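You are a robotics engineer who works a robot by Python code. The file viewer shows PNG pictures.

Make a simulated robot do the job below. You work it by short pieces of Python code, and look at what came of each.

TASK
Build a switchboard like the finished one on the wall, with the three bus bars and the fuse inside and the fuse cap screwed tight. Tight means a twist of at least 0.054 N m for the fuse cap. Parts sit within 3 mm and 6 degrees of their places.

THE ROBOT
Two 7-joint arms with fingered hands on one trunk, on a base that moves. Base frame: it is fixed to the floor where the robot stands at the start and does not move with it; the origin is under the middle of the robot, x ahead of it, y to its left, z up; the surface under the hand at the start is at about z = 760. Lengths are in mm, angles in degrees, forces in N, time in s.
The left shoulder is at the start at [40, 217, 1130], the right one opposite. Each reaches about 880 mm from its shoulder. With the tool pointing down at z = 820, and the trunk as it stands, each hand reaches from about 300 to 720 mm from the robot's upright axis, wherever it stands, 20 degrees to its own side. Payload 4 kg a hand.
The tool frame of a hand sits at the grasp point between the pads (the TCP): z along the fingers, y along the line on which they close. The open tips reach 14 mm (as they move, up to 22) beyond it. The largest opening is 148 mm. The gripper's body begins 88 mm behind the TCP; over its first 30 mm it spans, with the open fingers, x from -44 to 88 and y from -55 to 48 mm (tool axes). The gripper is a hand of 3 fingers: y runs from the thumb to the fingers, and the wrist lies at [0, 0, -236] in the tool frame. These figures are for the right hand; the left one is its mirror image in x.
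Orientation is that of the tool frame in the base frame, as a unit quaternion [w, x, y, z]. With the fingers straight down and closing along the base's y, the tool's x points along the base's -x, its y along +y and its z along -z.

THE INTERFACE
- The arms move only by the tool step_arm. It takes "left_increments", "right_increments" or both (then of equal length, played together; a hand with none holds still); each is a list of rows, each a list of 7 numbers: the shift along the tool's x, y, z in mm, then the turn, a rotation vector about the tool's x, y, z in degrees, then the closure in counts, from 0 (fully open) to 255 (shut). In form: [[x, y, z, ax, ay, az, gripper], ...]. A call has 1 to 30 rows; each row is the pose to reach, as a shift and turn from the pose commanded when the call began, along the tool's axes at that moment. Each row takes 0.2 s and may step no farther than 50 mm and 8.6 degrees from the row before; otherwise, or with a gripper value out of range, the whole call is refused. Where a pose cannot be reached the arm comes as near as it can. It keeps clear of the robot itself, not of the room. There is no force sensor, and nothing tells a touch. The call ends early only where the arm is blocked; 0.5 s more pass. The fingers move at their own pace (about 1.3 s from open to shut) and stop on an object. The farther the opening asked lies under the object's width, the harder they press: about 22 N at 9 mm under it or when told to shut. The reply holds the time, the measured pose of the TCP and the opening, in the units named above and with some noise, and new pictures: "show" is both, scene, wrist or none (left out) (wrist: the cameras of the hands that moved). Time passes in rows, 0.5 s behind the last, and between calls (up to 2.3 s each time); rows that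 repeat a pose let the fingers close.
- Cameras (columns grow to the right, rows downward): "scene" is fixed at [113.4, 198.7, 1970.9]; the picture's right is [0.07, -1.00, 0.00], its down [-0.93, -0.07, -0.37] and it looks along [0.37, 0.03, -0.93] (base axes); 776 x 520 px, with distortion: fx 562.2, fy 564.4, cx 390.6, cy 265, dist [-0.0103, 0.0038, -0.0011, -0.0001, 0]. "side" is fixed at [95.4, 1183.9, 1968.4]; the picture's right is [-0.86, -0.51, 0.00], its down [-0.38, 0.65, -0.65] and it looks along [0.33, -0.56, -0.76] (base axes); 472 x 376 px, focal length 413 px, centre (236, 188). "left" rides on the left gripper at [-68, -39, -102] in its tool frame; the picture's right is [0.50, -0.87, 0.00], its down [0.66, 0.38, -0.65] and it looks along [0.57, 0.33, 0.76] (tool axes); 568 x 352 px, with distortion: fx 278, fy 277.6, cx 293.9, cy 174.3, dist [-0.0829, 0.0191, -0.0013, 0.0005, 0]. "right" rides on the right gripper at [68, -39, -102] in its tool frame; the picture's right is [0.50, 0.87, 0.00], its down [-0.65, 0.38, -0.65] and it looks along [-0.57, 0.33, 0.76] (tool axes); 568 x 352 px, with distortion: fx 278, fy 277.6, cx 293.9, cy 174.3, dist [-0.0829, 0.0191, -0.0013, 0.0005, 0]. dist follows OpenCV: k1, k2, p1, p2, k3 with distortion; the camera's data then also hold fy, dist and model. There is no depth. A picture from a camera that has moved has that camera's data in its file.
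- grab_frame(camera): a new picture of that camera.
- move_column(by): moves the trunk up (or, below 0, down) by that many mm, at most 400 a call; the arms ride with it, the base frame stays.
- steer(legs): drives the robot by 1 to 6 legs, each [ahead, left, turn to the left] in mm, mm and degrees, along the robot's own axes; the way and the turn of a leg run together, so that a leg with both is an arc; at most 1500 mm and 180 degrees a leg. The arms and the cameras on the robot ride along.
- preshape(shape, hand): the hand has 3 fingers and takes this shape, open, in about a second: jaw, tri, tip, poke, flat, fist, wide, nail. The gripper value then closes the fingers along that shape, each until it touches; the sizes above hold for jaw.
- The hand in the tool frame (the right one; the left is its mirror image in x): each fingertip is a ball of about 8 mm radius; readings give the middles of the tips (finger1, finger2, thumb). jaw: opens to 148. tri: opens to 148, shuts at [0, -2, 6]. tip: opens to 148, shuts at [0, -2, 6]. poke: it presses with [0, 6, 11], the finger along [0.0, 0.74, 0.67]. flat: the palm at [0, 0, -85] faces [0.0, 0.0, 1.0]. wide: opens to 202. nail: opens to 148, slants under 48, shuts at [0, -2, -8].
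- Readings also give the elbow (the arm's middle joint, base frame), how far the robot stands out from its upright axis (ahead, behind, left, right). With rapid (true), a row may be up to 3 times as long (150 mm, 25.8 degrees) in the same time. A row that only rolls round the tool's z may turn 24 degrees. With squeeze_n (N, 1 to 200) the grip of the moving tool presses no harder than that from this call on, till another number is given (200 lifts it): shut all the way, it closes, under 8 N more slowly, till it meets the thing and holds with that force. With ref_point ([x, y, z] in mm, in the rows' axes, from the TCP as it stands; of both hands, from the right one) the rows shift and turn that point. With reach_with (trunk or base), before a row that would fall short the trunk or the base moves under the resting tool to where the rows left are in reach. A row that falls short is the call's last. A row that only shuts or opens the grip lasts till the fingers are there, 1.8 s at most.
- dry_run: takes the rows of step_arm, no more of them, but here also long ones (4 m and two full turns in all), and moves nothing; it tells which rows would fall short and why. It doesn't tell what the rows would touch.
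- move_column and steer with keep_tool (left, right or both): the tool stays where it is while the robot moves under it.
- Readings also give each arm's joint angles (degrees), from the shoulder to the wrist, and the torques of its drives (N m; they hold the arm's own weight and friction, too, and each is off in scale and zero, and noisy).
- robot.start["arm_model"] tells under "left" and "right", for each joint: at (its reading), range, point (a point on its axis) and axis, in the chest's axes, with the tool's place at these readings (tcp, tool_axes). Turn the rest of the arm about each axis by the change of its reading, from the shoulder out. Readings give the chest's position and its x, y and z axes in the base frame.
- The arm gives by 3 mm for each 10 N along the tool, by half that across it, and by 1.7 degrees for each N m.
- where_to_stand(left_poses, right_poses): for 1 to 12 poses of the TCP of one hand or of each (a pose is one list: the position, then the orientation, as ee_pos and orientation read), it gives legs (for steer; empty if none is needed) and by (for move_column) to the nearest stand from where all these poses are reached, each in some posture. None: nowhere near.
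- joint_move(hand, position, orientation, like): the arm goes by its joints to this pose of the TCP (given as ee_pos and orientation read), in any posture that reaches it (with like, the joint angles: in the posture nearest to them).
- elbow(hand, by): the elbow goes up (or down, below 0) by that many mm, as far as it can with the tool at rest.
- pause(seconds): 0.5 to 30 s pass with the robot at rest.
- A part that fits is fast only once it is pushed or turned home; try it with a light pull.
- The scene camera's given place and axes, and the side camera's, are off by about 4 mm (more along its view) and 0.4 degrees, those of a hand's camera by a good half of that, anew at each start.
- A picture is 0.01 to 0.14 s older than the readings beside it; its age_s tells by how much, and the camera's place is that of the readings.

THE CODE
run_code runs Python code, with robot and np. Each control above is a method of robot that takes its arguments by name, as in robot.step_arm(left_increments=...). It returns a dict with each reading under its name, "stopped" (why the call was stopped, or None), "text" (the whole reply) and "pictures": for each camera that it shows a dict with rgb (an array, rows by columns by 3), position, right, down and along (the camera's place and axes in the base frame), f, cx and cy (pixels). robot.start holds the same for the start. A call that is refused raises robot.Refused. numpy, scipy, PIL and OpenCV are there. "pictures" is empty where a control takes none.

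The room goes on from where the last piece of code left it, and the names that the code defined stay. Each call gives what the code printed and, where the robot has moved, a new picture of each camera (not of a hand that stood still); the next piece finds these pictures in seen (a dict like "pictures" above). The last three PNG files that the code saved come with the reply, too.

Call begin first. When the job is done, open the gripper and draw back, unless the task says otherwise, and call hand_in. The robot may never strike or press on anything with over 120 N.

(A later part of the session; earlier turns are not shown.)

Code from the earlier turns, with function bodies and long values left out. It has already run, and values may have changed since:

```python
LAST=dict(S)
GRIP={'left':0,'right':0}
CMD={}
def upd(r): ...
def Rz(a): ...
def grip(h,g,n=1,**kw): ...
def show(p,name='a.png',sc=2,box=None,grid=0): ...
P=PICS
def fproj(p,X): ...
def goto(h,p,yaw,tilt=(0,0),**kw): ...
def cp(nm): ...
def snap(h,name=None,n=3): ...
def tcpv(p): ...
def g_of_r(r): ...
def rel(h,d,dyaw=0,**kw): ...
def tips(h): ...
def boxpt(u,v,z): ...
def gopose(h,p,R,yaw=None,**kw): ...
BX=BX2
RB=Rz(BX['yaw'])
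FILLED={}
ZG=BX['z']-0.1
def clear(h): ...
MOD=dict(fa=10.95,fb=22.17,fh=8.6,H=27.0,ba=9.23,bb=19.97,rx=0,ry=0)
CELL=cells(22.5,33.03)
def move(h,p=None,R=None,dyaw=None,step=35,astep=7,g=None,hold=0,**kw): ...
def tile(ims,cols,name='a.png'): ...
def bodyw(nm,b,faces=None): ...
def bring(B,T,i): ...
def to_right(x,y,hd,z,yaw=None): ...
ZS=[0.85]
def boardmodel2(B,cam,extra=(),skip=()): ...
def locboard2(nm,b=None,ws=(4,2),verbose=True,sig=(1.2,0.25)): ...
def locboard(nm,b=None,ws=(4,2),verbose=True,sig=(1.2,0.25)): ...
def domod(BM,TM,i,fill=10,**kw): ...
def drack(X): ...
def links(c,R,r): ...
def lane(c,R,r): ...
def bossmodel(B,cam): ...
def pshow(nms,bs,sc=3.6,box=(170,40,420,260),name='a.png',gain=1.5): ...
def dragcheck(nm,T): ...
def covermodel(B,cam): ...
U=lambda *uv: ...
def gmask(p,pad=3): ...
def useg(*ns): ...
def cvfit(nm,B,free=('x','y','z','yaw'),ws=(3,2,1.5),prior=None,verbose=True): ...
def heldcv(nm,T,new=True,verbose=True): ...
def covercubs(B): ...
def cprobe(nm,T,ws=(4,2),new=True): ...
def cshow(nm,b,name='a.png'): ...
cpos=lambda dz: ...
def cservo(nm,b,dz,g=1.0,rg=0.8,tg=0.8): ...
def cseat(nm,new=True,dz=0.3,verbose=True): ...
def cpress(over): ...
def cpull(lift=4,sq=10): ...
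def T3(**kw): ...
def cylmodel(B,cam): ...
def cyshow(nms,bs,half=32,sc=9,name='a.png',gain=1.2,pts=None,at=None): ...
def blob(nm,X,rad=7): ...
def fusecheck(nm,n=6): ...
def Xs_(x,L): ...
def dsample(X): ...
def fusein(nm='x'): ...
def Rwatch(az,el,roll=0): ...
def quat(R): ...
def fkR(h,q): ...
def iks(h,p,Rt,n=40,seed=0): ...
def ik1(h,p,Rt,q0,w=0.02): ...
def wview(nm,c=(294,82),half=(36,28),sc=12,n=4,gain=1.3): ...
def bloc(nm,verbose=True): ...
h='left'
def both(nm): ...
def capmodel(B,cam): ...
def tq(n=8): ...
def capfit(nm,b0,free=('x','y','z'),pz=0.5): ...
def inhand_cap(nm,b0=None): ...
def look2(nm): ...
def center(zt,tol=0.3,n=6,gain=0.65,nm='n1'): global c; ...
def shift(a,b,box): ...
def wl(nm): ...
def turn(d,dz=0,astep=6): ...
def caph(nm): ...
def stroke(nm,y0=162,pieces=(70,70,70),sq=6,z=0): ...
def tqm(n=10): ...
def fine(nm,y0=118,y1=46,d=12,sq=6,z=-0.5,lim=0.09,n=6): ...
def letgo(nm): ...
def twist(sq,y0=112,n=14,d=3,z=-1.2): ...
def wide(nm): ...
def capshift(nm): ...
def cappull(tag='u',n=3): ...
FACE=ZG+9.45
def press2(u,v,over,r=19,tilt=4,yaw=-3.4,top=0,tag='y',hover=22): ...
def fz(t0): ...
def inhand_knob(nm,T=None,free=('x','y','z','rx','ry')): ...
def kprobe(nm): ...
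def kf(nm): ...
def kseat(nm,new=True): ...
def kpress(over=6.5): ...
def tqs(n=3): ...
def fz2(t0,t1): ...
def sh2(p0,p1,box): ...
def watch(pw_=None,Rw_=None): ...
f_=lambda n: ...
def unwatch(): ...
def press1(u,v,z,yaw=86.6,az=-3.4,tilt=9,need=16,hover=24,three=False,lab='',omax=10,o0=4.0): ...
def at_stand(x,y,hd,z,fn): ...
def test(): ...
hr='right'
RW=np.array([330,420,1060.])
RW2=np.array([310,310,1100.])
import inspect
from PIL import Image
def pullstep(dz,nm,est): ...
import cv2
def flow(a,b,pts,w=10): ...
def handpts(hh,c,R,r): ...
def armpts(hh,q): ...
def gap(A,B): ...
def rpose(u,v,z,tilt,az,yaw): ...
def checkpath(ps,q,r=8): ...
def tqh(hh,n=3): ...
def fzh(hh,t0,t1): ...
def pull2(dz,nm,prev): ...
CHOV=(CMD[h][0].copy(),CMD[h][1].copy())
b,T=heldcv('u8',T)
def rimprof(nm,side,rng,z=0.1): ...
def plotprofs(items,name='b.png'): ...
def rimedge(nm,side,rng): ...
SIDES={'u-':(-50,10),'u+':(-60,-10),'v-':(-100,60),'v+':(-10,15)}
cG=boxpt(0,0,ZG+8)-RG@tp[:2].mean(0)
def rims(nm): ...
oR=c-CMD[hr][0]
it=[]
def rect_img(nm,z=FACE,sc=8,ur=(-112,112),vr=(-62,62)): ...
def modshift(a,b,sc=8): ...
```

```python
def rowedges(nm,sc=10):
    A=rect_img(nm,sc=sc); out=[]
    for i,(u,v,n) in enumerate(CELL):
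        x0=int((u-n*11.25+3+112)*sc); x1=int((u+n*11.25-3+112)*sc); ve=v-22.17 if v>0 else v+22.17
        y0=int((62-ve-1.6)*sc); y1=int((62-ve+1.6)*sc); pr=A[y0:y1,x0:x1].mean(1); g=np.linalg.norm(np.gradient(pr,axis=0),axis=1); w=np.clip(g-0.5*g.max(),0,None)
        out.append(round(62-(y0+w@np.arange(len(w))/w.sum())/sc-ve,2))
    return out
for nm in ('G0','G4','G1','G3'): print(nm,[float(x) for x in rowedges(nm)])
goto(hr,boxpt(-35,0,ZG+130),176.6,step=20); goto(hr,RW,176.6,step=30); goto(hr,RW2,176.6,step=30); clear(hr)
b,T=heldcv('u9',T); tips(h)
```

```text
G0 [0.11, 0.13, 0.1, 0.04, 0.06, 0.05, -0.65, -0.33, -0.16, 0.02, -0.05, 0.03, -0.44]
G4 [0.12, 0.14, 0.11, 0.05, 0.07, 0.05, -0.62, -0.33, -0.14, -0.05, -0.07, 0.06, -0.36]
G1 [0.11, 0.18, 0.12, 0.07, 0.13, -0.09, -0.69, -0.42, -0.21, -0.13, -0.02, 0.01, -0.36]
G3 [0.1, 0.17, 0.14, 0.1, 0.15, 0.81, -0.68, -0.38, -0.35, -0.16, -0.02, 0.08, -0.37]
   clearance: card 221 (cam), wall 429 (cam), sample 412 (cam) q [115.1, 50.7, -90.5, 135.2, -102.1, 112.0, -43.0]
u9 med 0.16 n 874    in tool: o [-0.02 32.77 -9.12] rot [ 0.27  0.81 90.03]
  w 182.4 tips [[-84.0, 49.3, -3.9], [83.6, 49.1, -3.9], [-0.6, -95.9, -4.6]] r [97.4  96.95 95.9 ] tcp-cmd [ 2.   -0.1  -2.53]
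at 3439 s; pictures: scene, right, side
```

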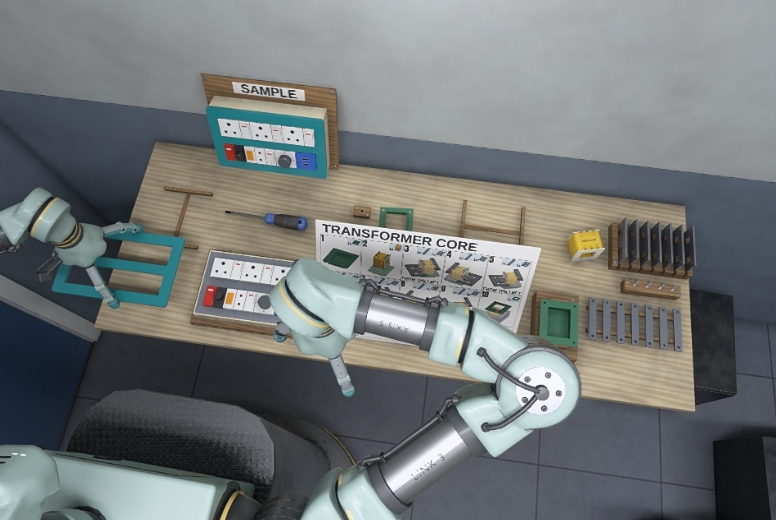

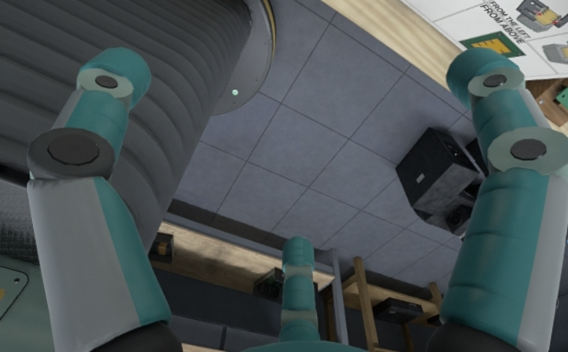

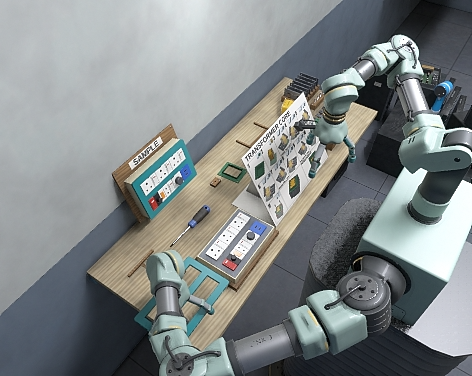

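```python
move(h,CHOV[0],CHOV[1],step=15); b,T,e,rv,d=cprobe('w0',T)
cservo('w0',b,32); b,T,e,rv,d=cprobe('w1',T)
cservo('w1',b,22); b,T,e,rv,d=cprobe('w2',T)
cservo('w2',b,15); b,T,e,rv,d=cprobe('w3',T)
cservo('w3',b,11.5,g=0.8); b,T,e,rv,d=cprobe('w4',T)
cshow('w4',b)
```

```text
w0 underside [ 0.41  0.66 50.39] rot [0.28 0.81 0.09] vis-cmd [-2.39  0.14 -0.42] T z -8.82 sd [0.06 0.07 0.19 0.04]
w1 underside [ 0.3  -0.11 31.65] rot [0.2  0.46 0.14] vis-cmd [-2.11 -0.04 -0.6 ] T z -8.83 sd [0.05 0.08 0.15 0.04]
w2 underside [ 0.24 -0.58 22.08] rot [-0.5  -0.28 -0.2 ] vis-cmd [-1.86 -0.51 -0.59] T z -8.79 sd [0.06 0.08 0.14 0.04]
w3 underside [ 0.49 -0.5  14.09] rot [ 0.09 -0.17 -0.28] vis-cmd [-1.35 -0.9  -1.47] T z -8.66 sd [0.06 0.07 0.11 0.04]
w4 underside [ 0.23  0.56 11.72] rot [ 0.07 -0.01  0.23] vis-cmd [-1.22 -0.38 -1.25] T z -8.68 sd [0.07 0.06 0.11 0.04]
at 3452 s; pictures: scene, left, side, a.png
```

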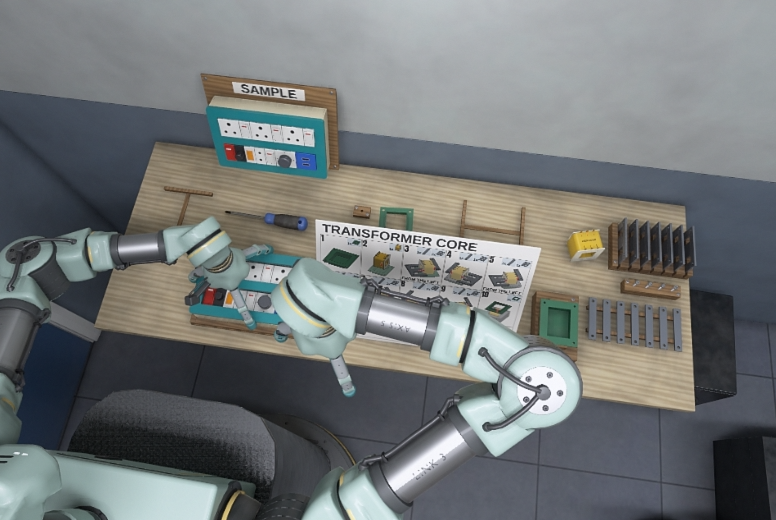

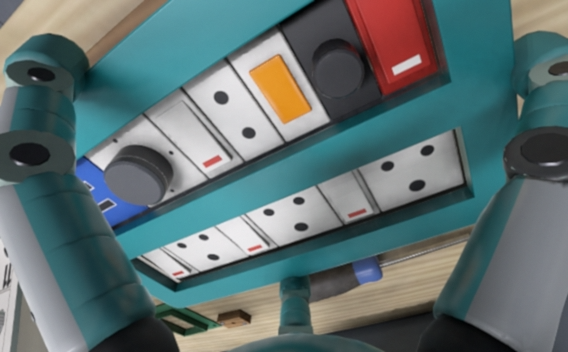

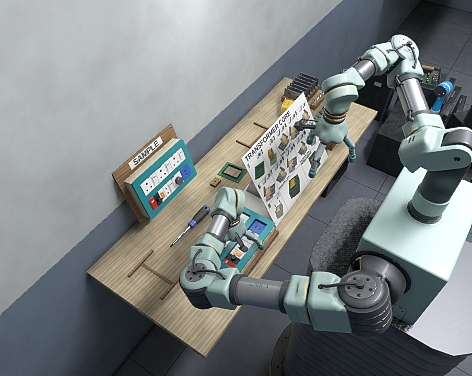

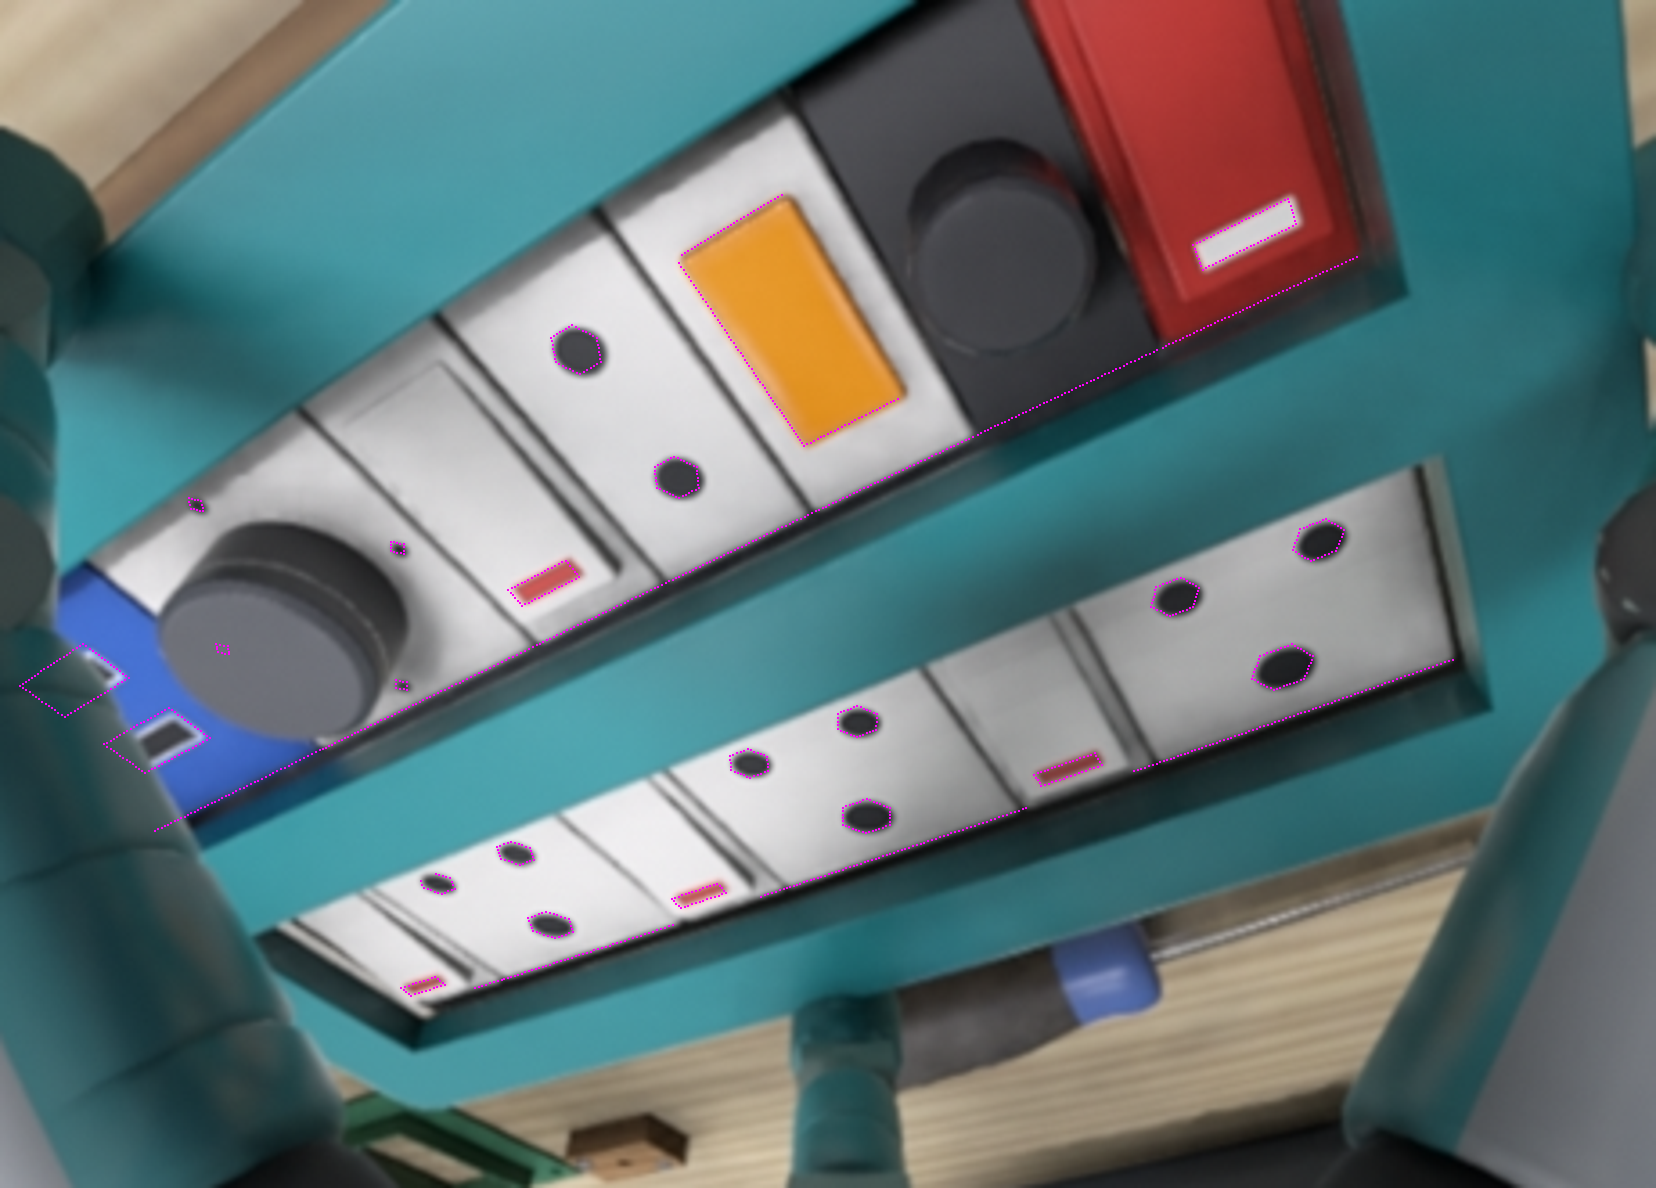

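```python
nm='w4'
for i in range(5):
    if abs(e[0])<0.35 and abs(e[1])+abs(rv[2])*1.76<0.5 and e[2]<11.3: break
    cservo(nm,b,10.6,g=0.65,rg=0.55,tg=0.5); nm='w5'; b,T,e,rv,d=cprobe(nm,T)
for dz in (2.2,2.0):
    rel(h,RB@np.array([-e[0]*0.4,-e[1]*0.4,-dz]),step=1.1); nm='w6'; b,T,e,rv,d=cprobe(nm,T)
    if d[2]>0.3: print('blocked?'); break
cshow(nm,b)
```

```text
w5 underside [-0.89  0.34 11.04] rot [ 0.03 -0.19  0.19] vis-cmd [-2.16 -0.3  -0.9 ] T z -8.68 sd [0.07 0.06 0.12 0.06]
w5 underside [-0.17  0.13 10.51] rot [ 0.01 -0.01 -0.29] vis-cmd [-1.98 -0.09 -0.95] T z -8.67 sd [0.07 0.06 0.12 0.05]
w5 underside [-0.09  0.1  10.49] rot [ 0.02 -0.02 -0.3 ] vis-cmd [-2.01  0.05 -1.06] T z -8.67 sd [0.07 0.06 0.12 0.05]
w5 underside [ 0.34  0.43 10.58] rot [0.22 0.23 0.37] vis-cmd [-1.67  0.12 -0.93] T z -8.67 sd [0.07 0.07 0.13 0.04]
w5 underside [ 0.28  0.41 10.53] rot [0.21 0.17 0.34] vis-cmd [-1.5   0.29 -0.97] T z -8.66 sd [0.07 0.07 0.13 0.04]
w6 underside [-0.32 -0.73  9.51] rot [ 0.14 -0.15  0.3 ] vis-cmd [-1.94 -0.7  -0.28] T z -8.89 sd [0.08 0.06 0.13 0.06]
w6 underside [-0.11 -0.71  9.54] rot [ 0.15 -0.24  0.29] vis-cmd [-1.62 -0.94  1.34] T z -9.23 sd [0.08 0.06 0.13 0.06]
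blocked?
at 3460 s; pictures: scene, side, a.png
```

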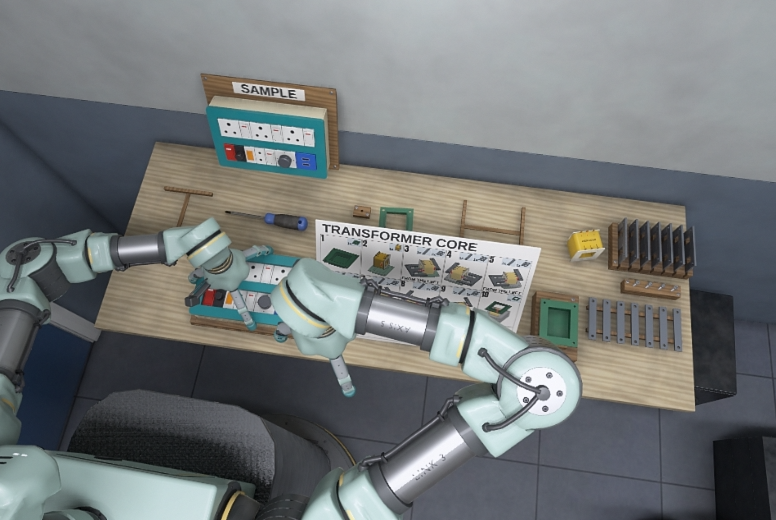

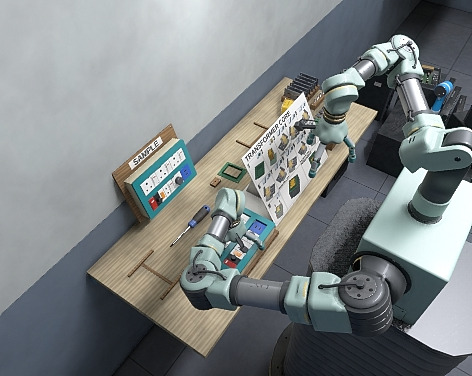

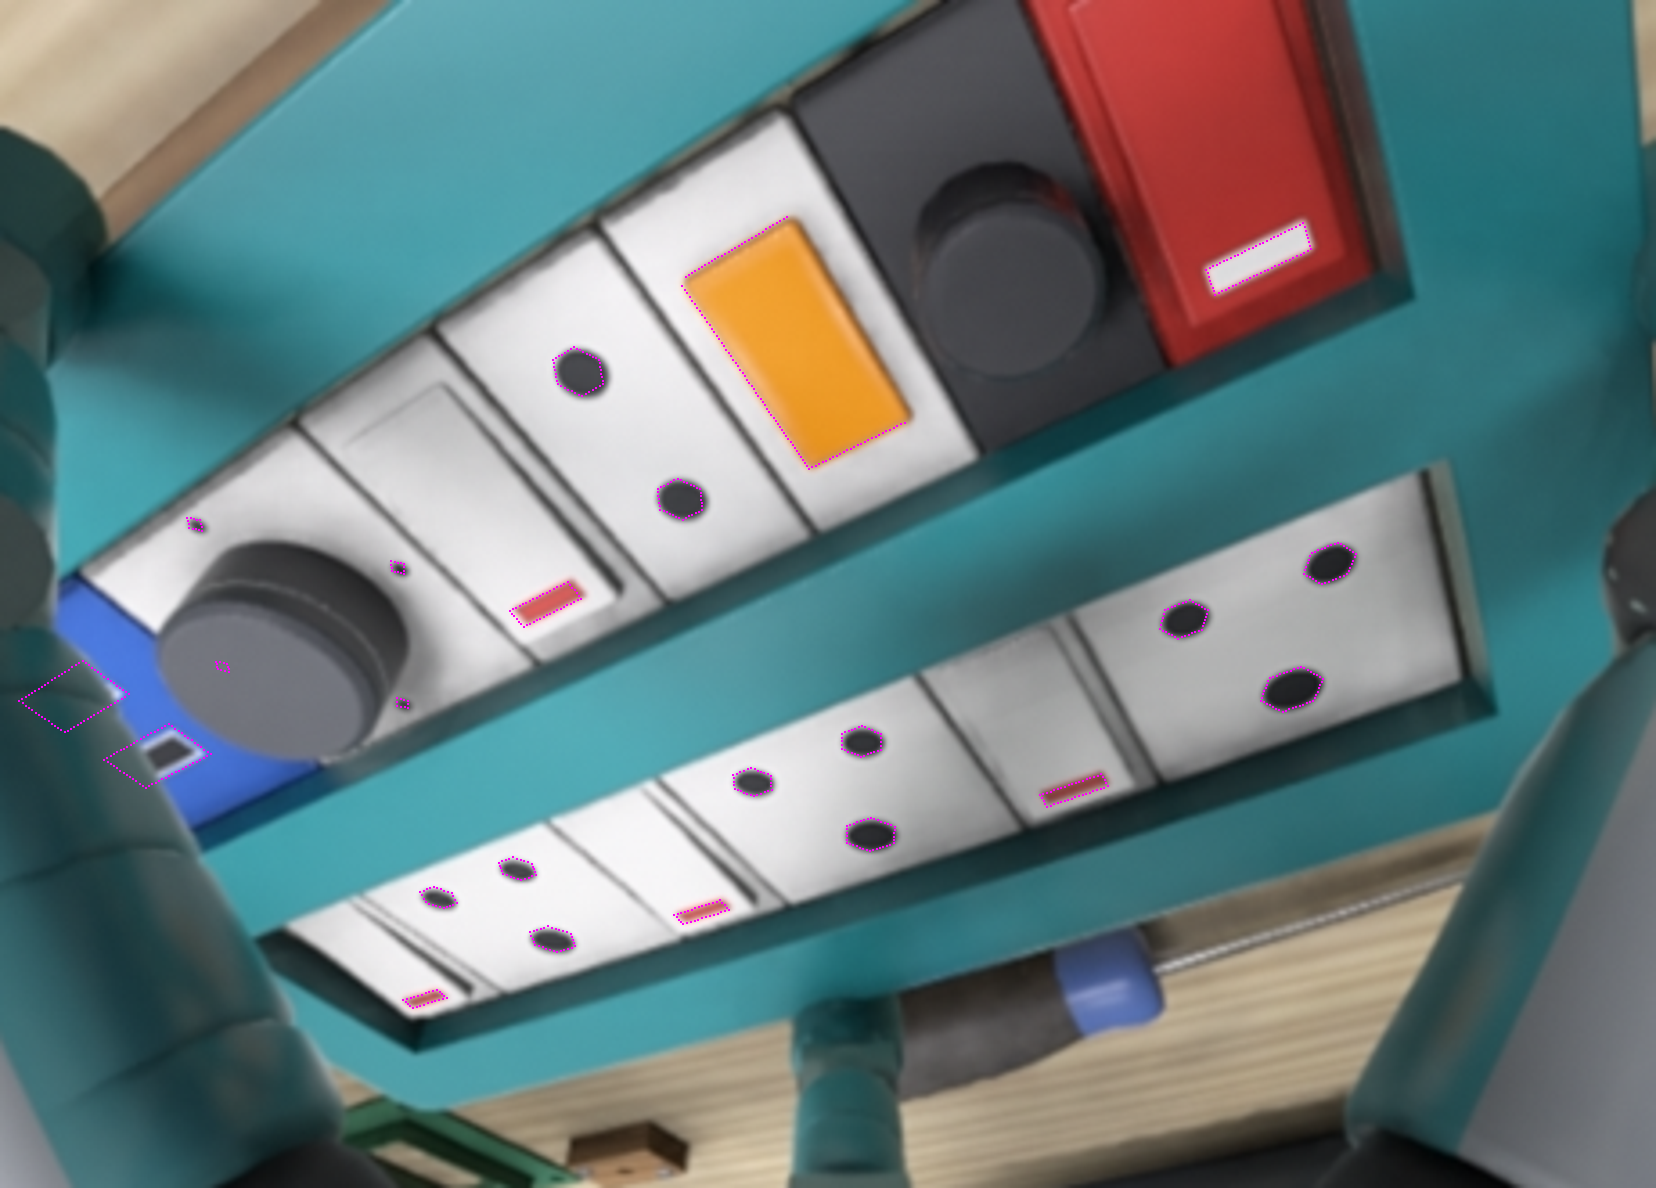

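```python
rel(h,[0,0,1.8],step=1); b,T,e,rv,d=cprobe('w7',T)
for i in range(4):
    pc,Rc=CMD[h]; cc=boxpt(0,0,ZG+9); dR=Rz(-rv[2]*0.6)
    gopose(h,cc+dR@(pc-cc)+RB@np.array([-e[0]*0.5,-e[1]*0.8,0]),dR@Rc,step=1,astep=0.3); b,T,e,rv,d=cprobe('w7',T)
    if e[2]<9.0 or (abs(e[0])<0.4 and abs(e[1])+abs(rv[2])*1.76<0.55): break
cshow('w7',b)
```

```text
w7 underside [-0.09 -0.7   9.54] rot [ 0.13 -0.23  0.28] vis-cmd [-1.8  -0.98 -0.11] T z -8.93 sd [0.08 0.06 0.13 0.06]
w7 underside [ 0.38 -0.46  9.83] rot [-0.09 -0.15 -0.39] vis-cmd [-1.28 -0.97  0.39] T z -8.76 sd [0.07 0.06 0.12 0.05]
w7 underside [ 0.36 -0.27  9.79] rot [-0.05 -0.15 -0.33] vis-cmd [-1.11 -1.    0.36] T z -8.76 sd [0.07 0.06 0.11 0.05]
w7 underside [0.12 0.13 8.7 ] rot [-0.05  0.03  0.16] vis-cmd [-1.14 -1.06 -0.46] T z -8.52 sd [0.07 0.06 0.12 0.06]
at 3464 s; pictures: scene, side, a.png
```

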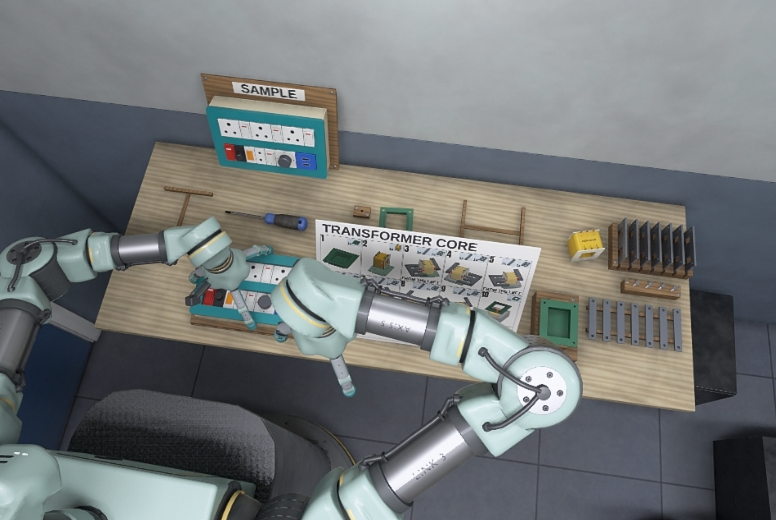

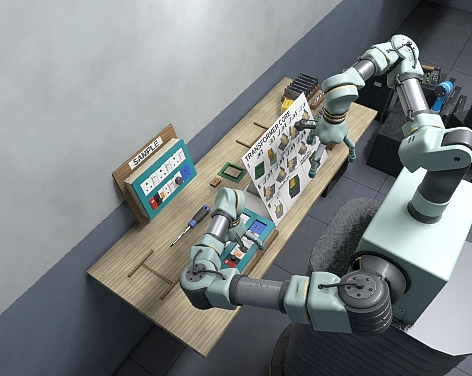

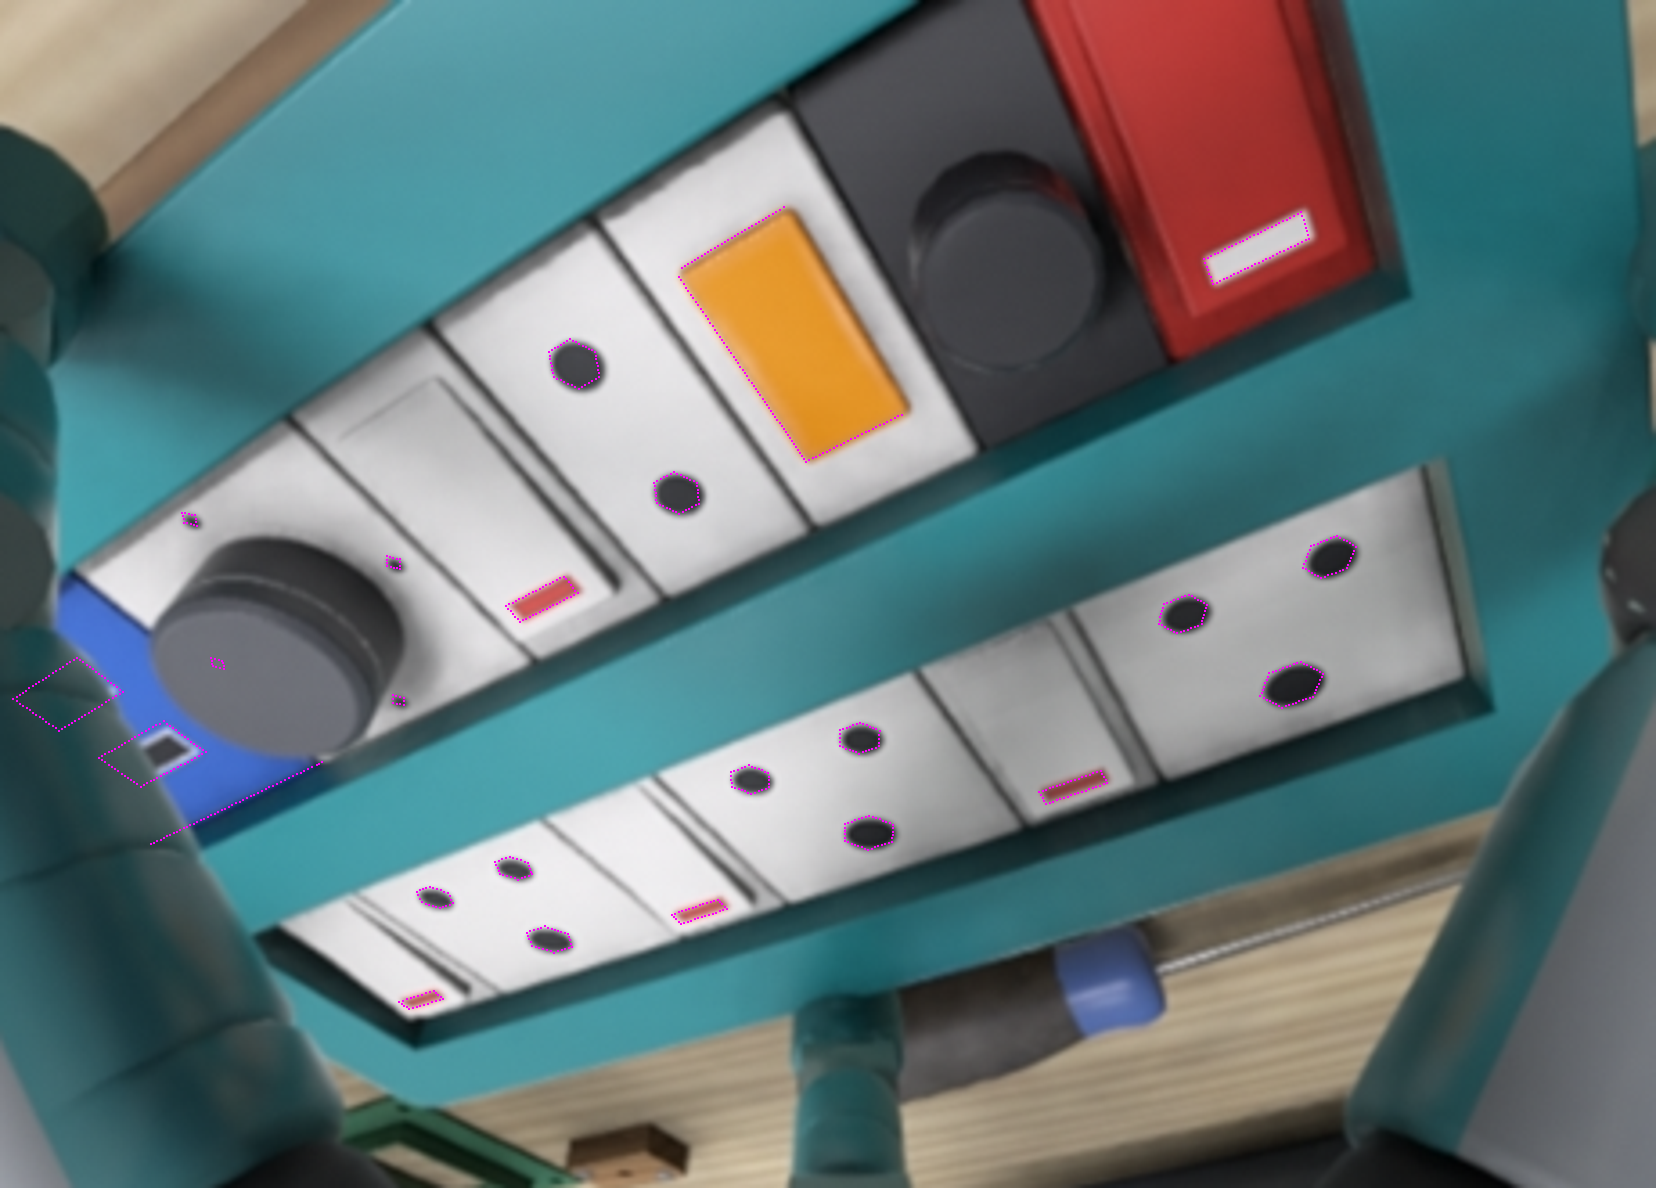

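```python
for dz in (2.5,2.5,2.3):
    rel(h,RB@np.array([-e[0]*0.4,-e[1]*0.5,-dz]),step=1.2); b,T,e,rv,d=cprobe('w8',T)
    if d[2]>0.6 or e[2]<1.6: break
cshow('w8',b)
```

```text
w8 underside [-0.54  0.49  4.7 ] rot [ 0.09 -0.02  0.16] vis-cmd [-1.8  -0.66 -1.95] T z -8.49 sd [0.08 0.06 0.11 0.05]
w8 underside [0.47 0.58 2.45] rot [0.15 0.09 0.33] vis-cmd [-1.15 -0.4  -1.7 ] T z -8.51 sd [0.08 0.06 0.11 0.05]
w8 underside [0.62 0.46 0.88] rot [-0.08 -0.19  0.37] vis-cmd [-1.07 -0.18 -1.07] T z -8.58 sd [0.08 0.06 0.11 0.05]
at 3468 s; pictures: scene, left, side, a.png
```

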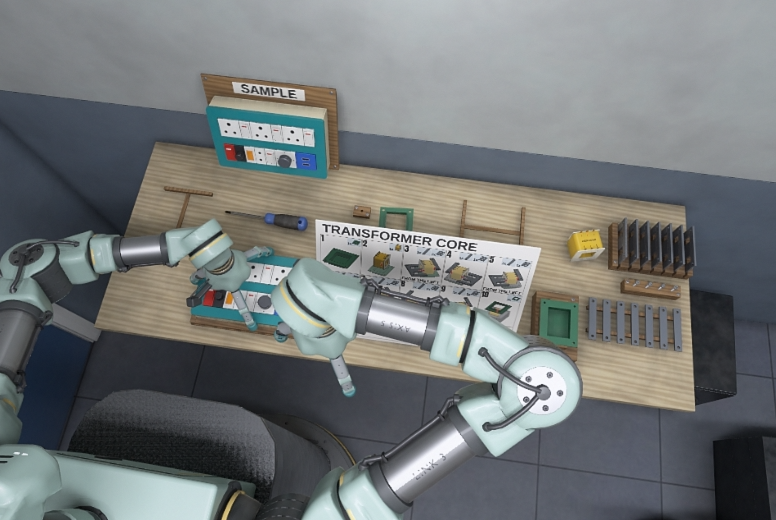

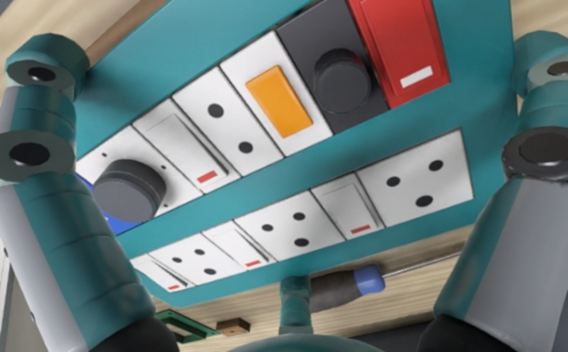

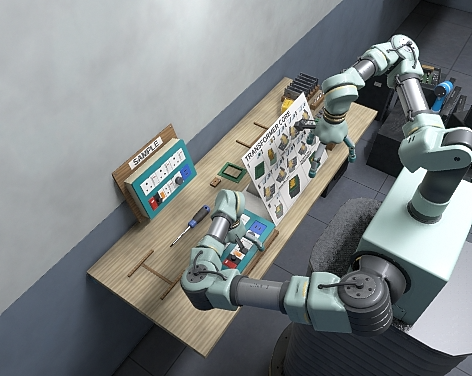

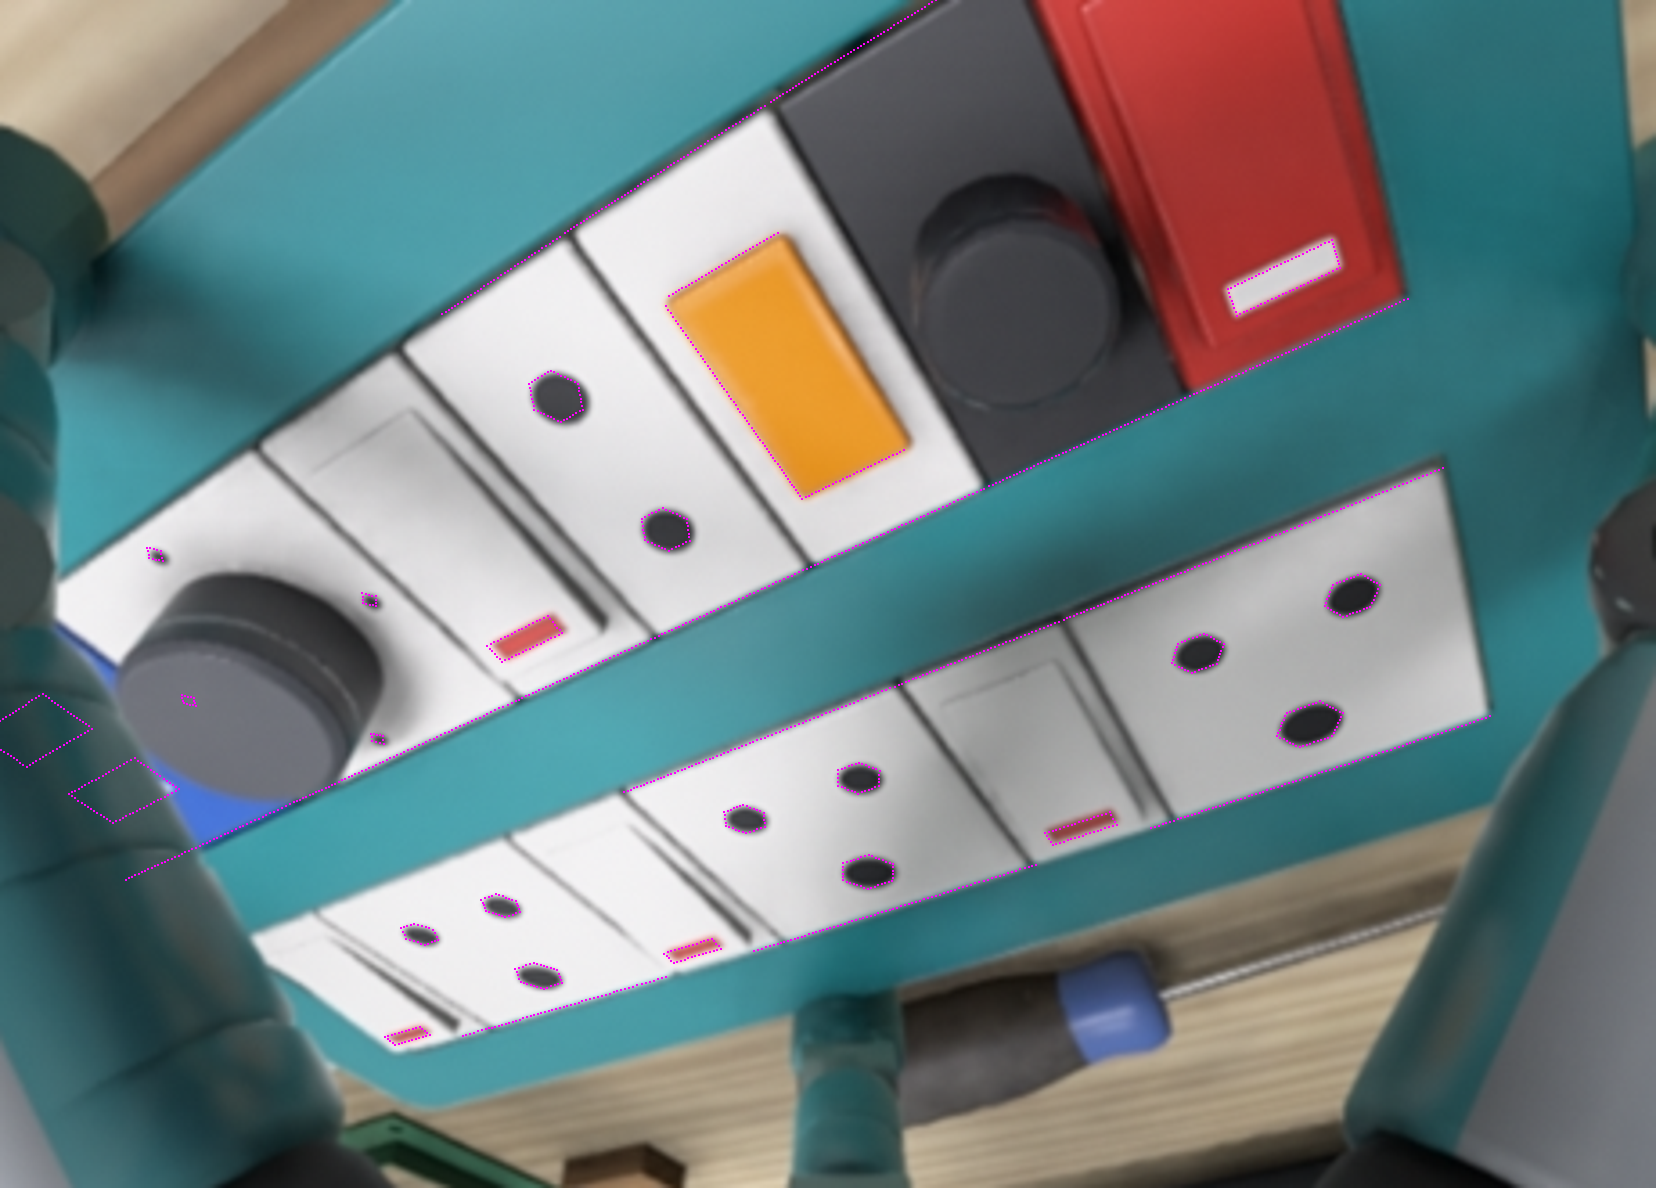

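```python
grip(h,45,3,squeeze_n=4); tips(h); grip(h,0,5); tips(h)
rel(h,[0,0,15],step=4); rel(h,[0,0,25],step=8); b,e=cseat('D5')
upd(robot.preshape(shape='jaw',hand='left')); GRIP[h]=0
goto(h,boxpt(0,0,ZG+55),176.6,step=10); grip(h,g_of_r(75),3,squeeze_n=25); goto(h,boxpt(0,0,ZG+46),176.6,step=5); tips(h)
b,e=cseat('d3'); c,R=tcpv('d3'); print('tips box',[np.round((c+R@t-boxpt(0,0,ZG))@RB,1).tolist() for t in np.array(LAST['left_fingertips'])]); clear(h)
tile([show(P[n],None,1.5,(0,0,568,352)) for n in ('D5','d3')],2)
```

```text
w 180.7 tips [[-85.9, 48.8, -4.8], [86.2, 48.8, -5.1], [0.4, -97.5, -5.1]] r [98.79 99.05 97.5 ] tcp-cmd [-0.35  0.79  0.81]
  w 199.5 tips [[-94.8, 54.9, -12.4], [94.9, 55.0, -12.3], [-0.3, -108.0, -13.0]] r [109.55 109.69 108.  ] tcp-cmd [-0.45  0.99  0.51]
D5 underside [ 0.16 -0.01  0.51] rot [-0.46  0.02  0.09] med 0.04 n 252 dx [0.02 2.29 1.18 0.05 0.43 0.04]
  w 132.3 tips [[-64.4, 36.9, 5.9], [64.8, 38.3, 6.2], [-0.4, -75.3, 6.4]] r [74.22 75.27 75.3 ] tcp-cmd [-1.42  0.15  0.82]
d3 underside [ 1.11 -0.    0.51] rot [-0.52  0.08  0.12] med 0.05 n 197 dx [-0.41  0.2  -0.18  0.14  0.5   0.13]
tips box [[36.3, -66.1, 40.6], [37.7, 63.1, 39.0], [-75.9, -2.1, 39.4]]
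   clearance: card 103 (palm), wall 310 (palm), sample 193 (palm) q [73.1, 16.6, -87.6, 93.5, -140.5, 107.0, 133.7]
at 3479 s; pictures: scene, left, side, a.png
```

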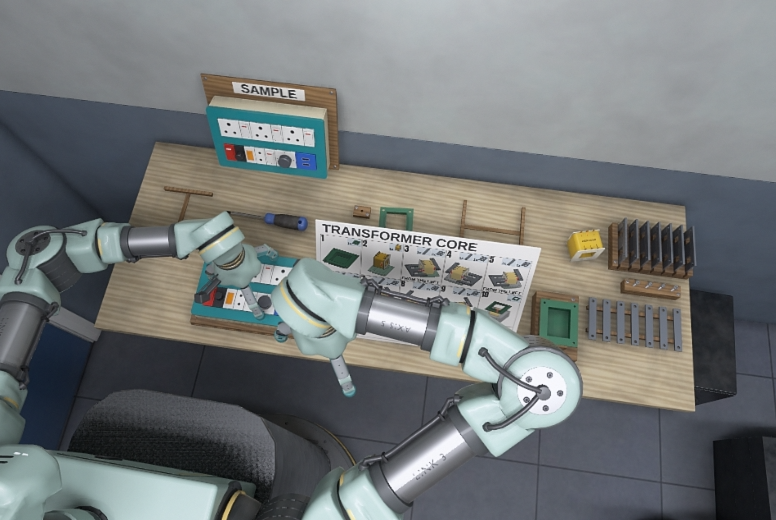

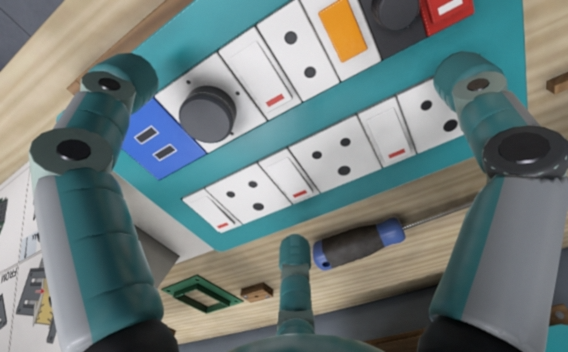

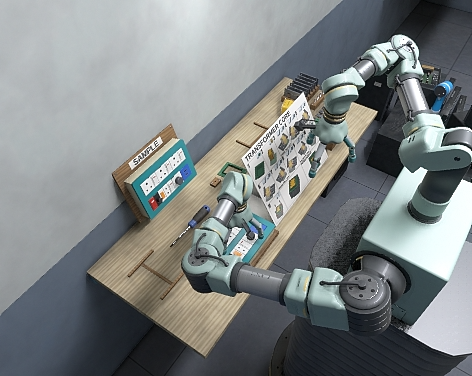

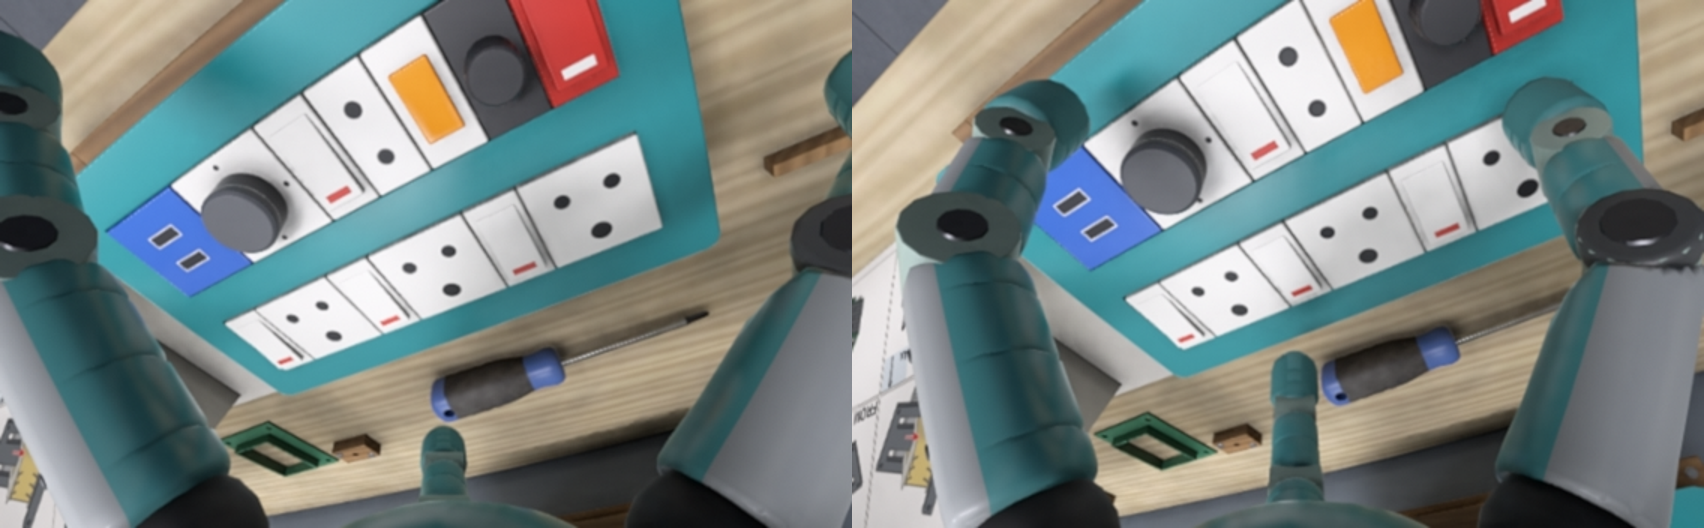

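```python
off=tcpv('d3')[0]-P['d3']['cmd'][0]; zc=ZG+8+14
move(h,boxpt(0,0,zc+10)-off,step=5); snap(h,'p0',n=2); c,R=bloc('p0',False); off=c-CMD[h][0]
move(h,boxpt(0,0,zc+4)-off,step=3,hold=1); tl0=tqh(h,3); b,e=cseat('p0'); c,R=tcpv('p0'); print('tips box',[np.round((c+R@t-boxpt(0,0,ZG))@RB,1).tolist() for t in np.array(LAST['left_fingertips'])])
for over in (0,2,4,5.5,7,8.5,10):
    move(h,boxpt(0,0,zc-over)-off,step=1.5,hold=1); F=fzh(h,tl0,tqh(h,2)); nm='p%d'%(over+1); snap(h,nm,n=2); b,e=cseat(nm,new=False,verbose=False); c,R=tcpv(nm)
    print(over,'F',F,'cover',e,'yaw %.2f'%(b['yaw']-BX['yaw']),'tips',[np.round((c+R@t-boxpt(0,0,ZG))@RB,1).tolist() for t in np.array(LAST['left_fingertips'])])
    if F[2]>19: break
tile([show(P[n],None,1.5,(0,0,568,352)) for n in ('p1',nm)],2)
```

```text
p0 underside [ 0.12 -0.01  0.46] rot [-0.43  0.13  0.23] med 0.05 n 246 dx [-0.41  0.36 -0.23  0.1   0.43  0.08]
tips box [[36.6, -63.8, 20.9], [38.2, 65.4, 19.5], [-75.5, 0.4, 19.7]]
0 F [-0.1  0.6  0. ] cover [1.22 0.04 0.36] yaw 0.31 tips [[38.0, -63.8, 17.2], [39.4, 65.4, 15.9], [-74.2, 0.2, 16.3]]
2 F [0.  0.1 1.8] cover [ 0.14 -0.03  0.48] yaw 0.17 tips [[37.5, -66.1, 16.0], [37.5, 66.2, 15.0], [-75.3, 0.4, 14.9]]
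4 F [-1.3  0.2  5.4] cover [ 0.36 -0.12  0.41] yaw 0.32 tips [[39.1, -64.3, 16.9], [38.0, 66.1, 14.0], [-74.7, 0.7, 15.5]]
5.5 F [-0.8  1.5  9.9] cover [ 0.37 -0.12  0.5 ] yaw 0.30 tips [[39.3, -64.4, 16.5], [36.7, 66.3, 15.1], [-74.6, 1.4, 15.4]]
7 F [-2.   2.8 13.3] cover [ 0.39 -0.12  0.49] yaw 0.29 tips [[39.3, -64.3, 16.6], [38.8, 65.9, 15.6], [-74.6, 1.4, 15.5]]
8.5 F [-1.7  0.9 13.8] cover [-0.7  -0.18  0.59] yaw 0.18 tips [[37.6, -62.6, 16.5], [36.6, 66.5, 15.7], [-76.0, 1.6, 15.3]]
10 F [-2.5  2.9 17.5] cover [-0.72 -0.17  0.58] yaw 0.20 tips [[36.5, -64.1, 16.3], [36.7, 66.1, 15.3], [-75.5, 1.4, 14.6]]
at 3496 s; pictures: scene, left, side, a.png
```

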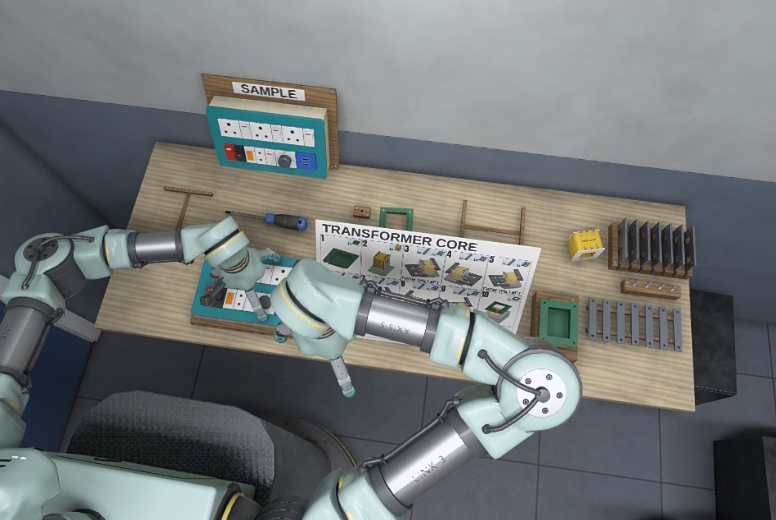

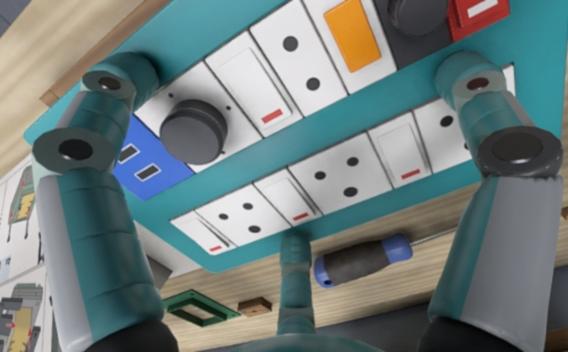

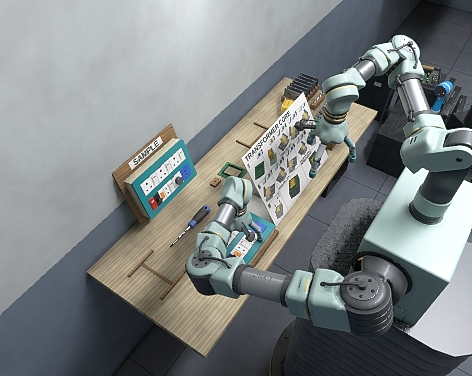

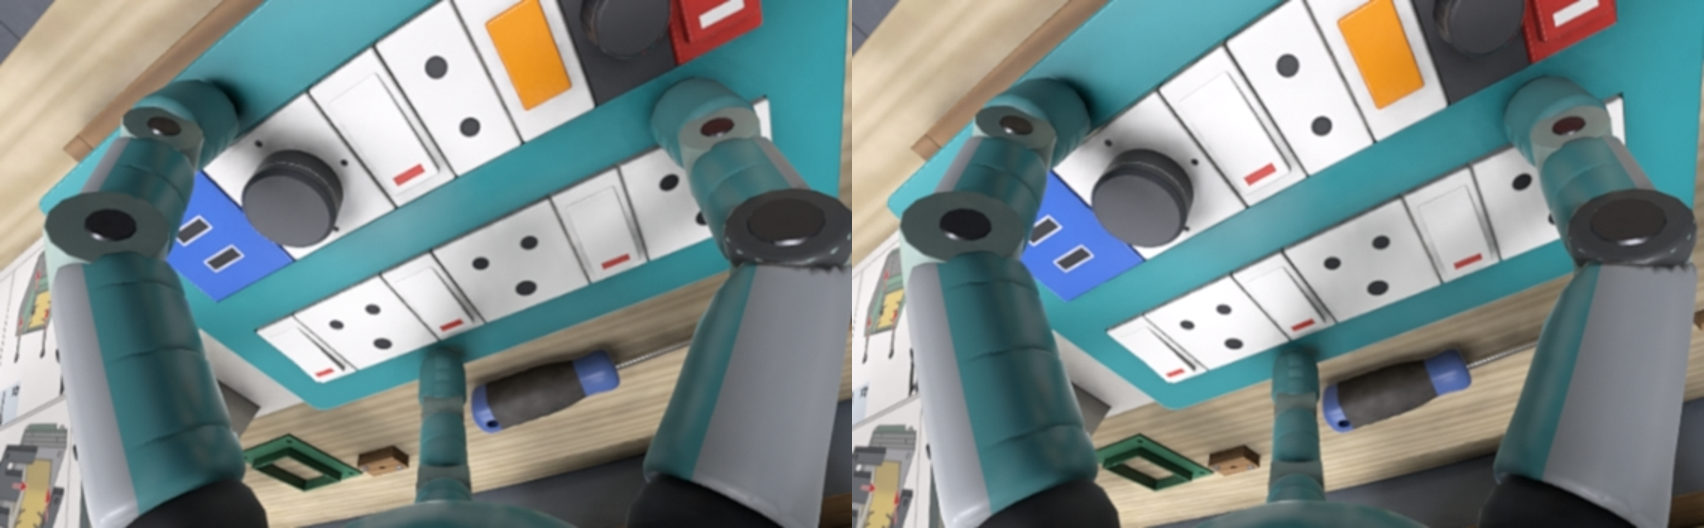

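```python
move(h,boxpt(0,0,zc-4)-off,step=1.5); move(h,boxpt(0,0,zc+4)-off,step=2); move(h,boxpt(0,0,zc+15)-off,step=5)
gopose(h,P['d4']['cmd'][0],P['d4']['cmd'][1],step=5); b,e=cseat('e4'); b,e=cseat('d4',new=False)
kseat('e4',new=False)
Image.fromarray(np.vstack([rect_img('d4',sc=6,ur=(-128,128),vr=(-82,82))[150:],rect_img('e4',sc=6,ur=(-128,128),vr=(-82,82))[150:]]).clip(0,255).astype(np.uint8)).save('a.png')
```

```text
e4 underside [-0.71 -0.22  0.71] rot [-0.52  0.15  0.17] med 0.04 n 204 dx [0.42 0.72 0.29 0.11 0.4  0.19]
d4 underside [-0.68 -0.28  0.85] rot [-0.57  0.18  0.19] med 0.04 n 207 dx [0.09 0.49 0.26 0.15 0.45 0.34]
e4 knob shoulder - shaft base [ 0.25 -0.06 12.93] med 0.12 n 159
at 3501 s; pictures: scene, left, side, a.png
```

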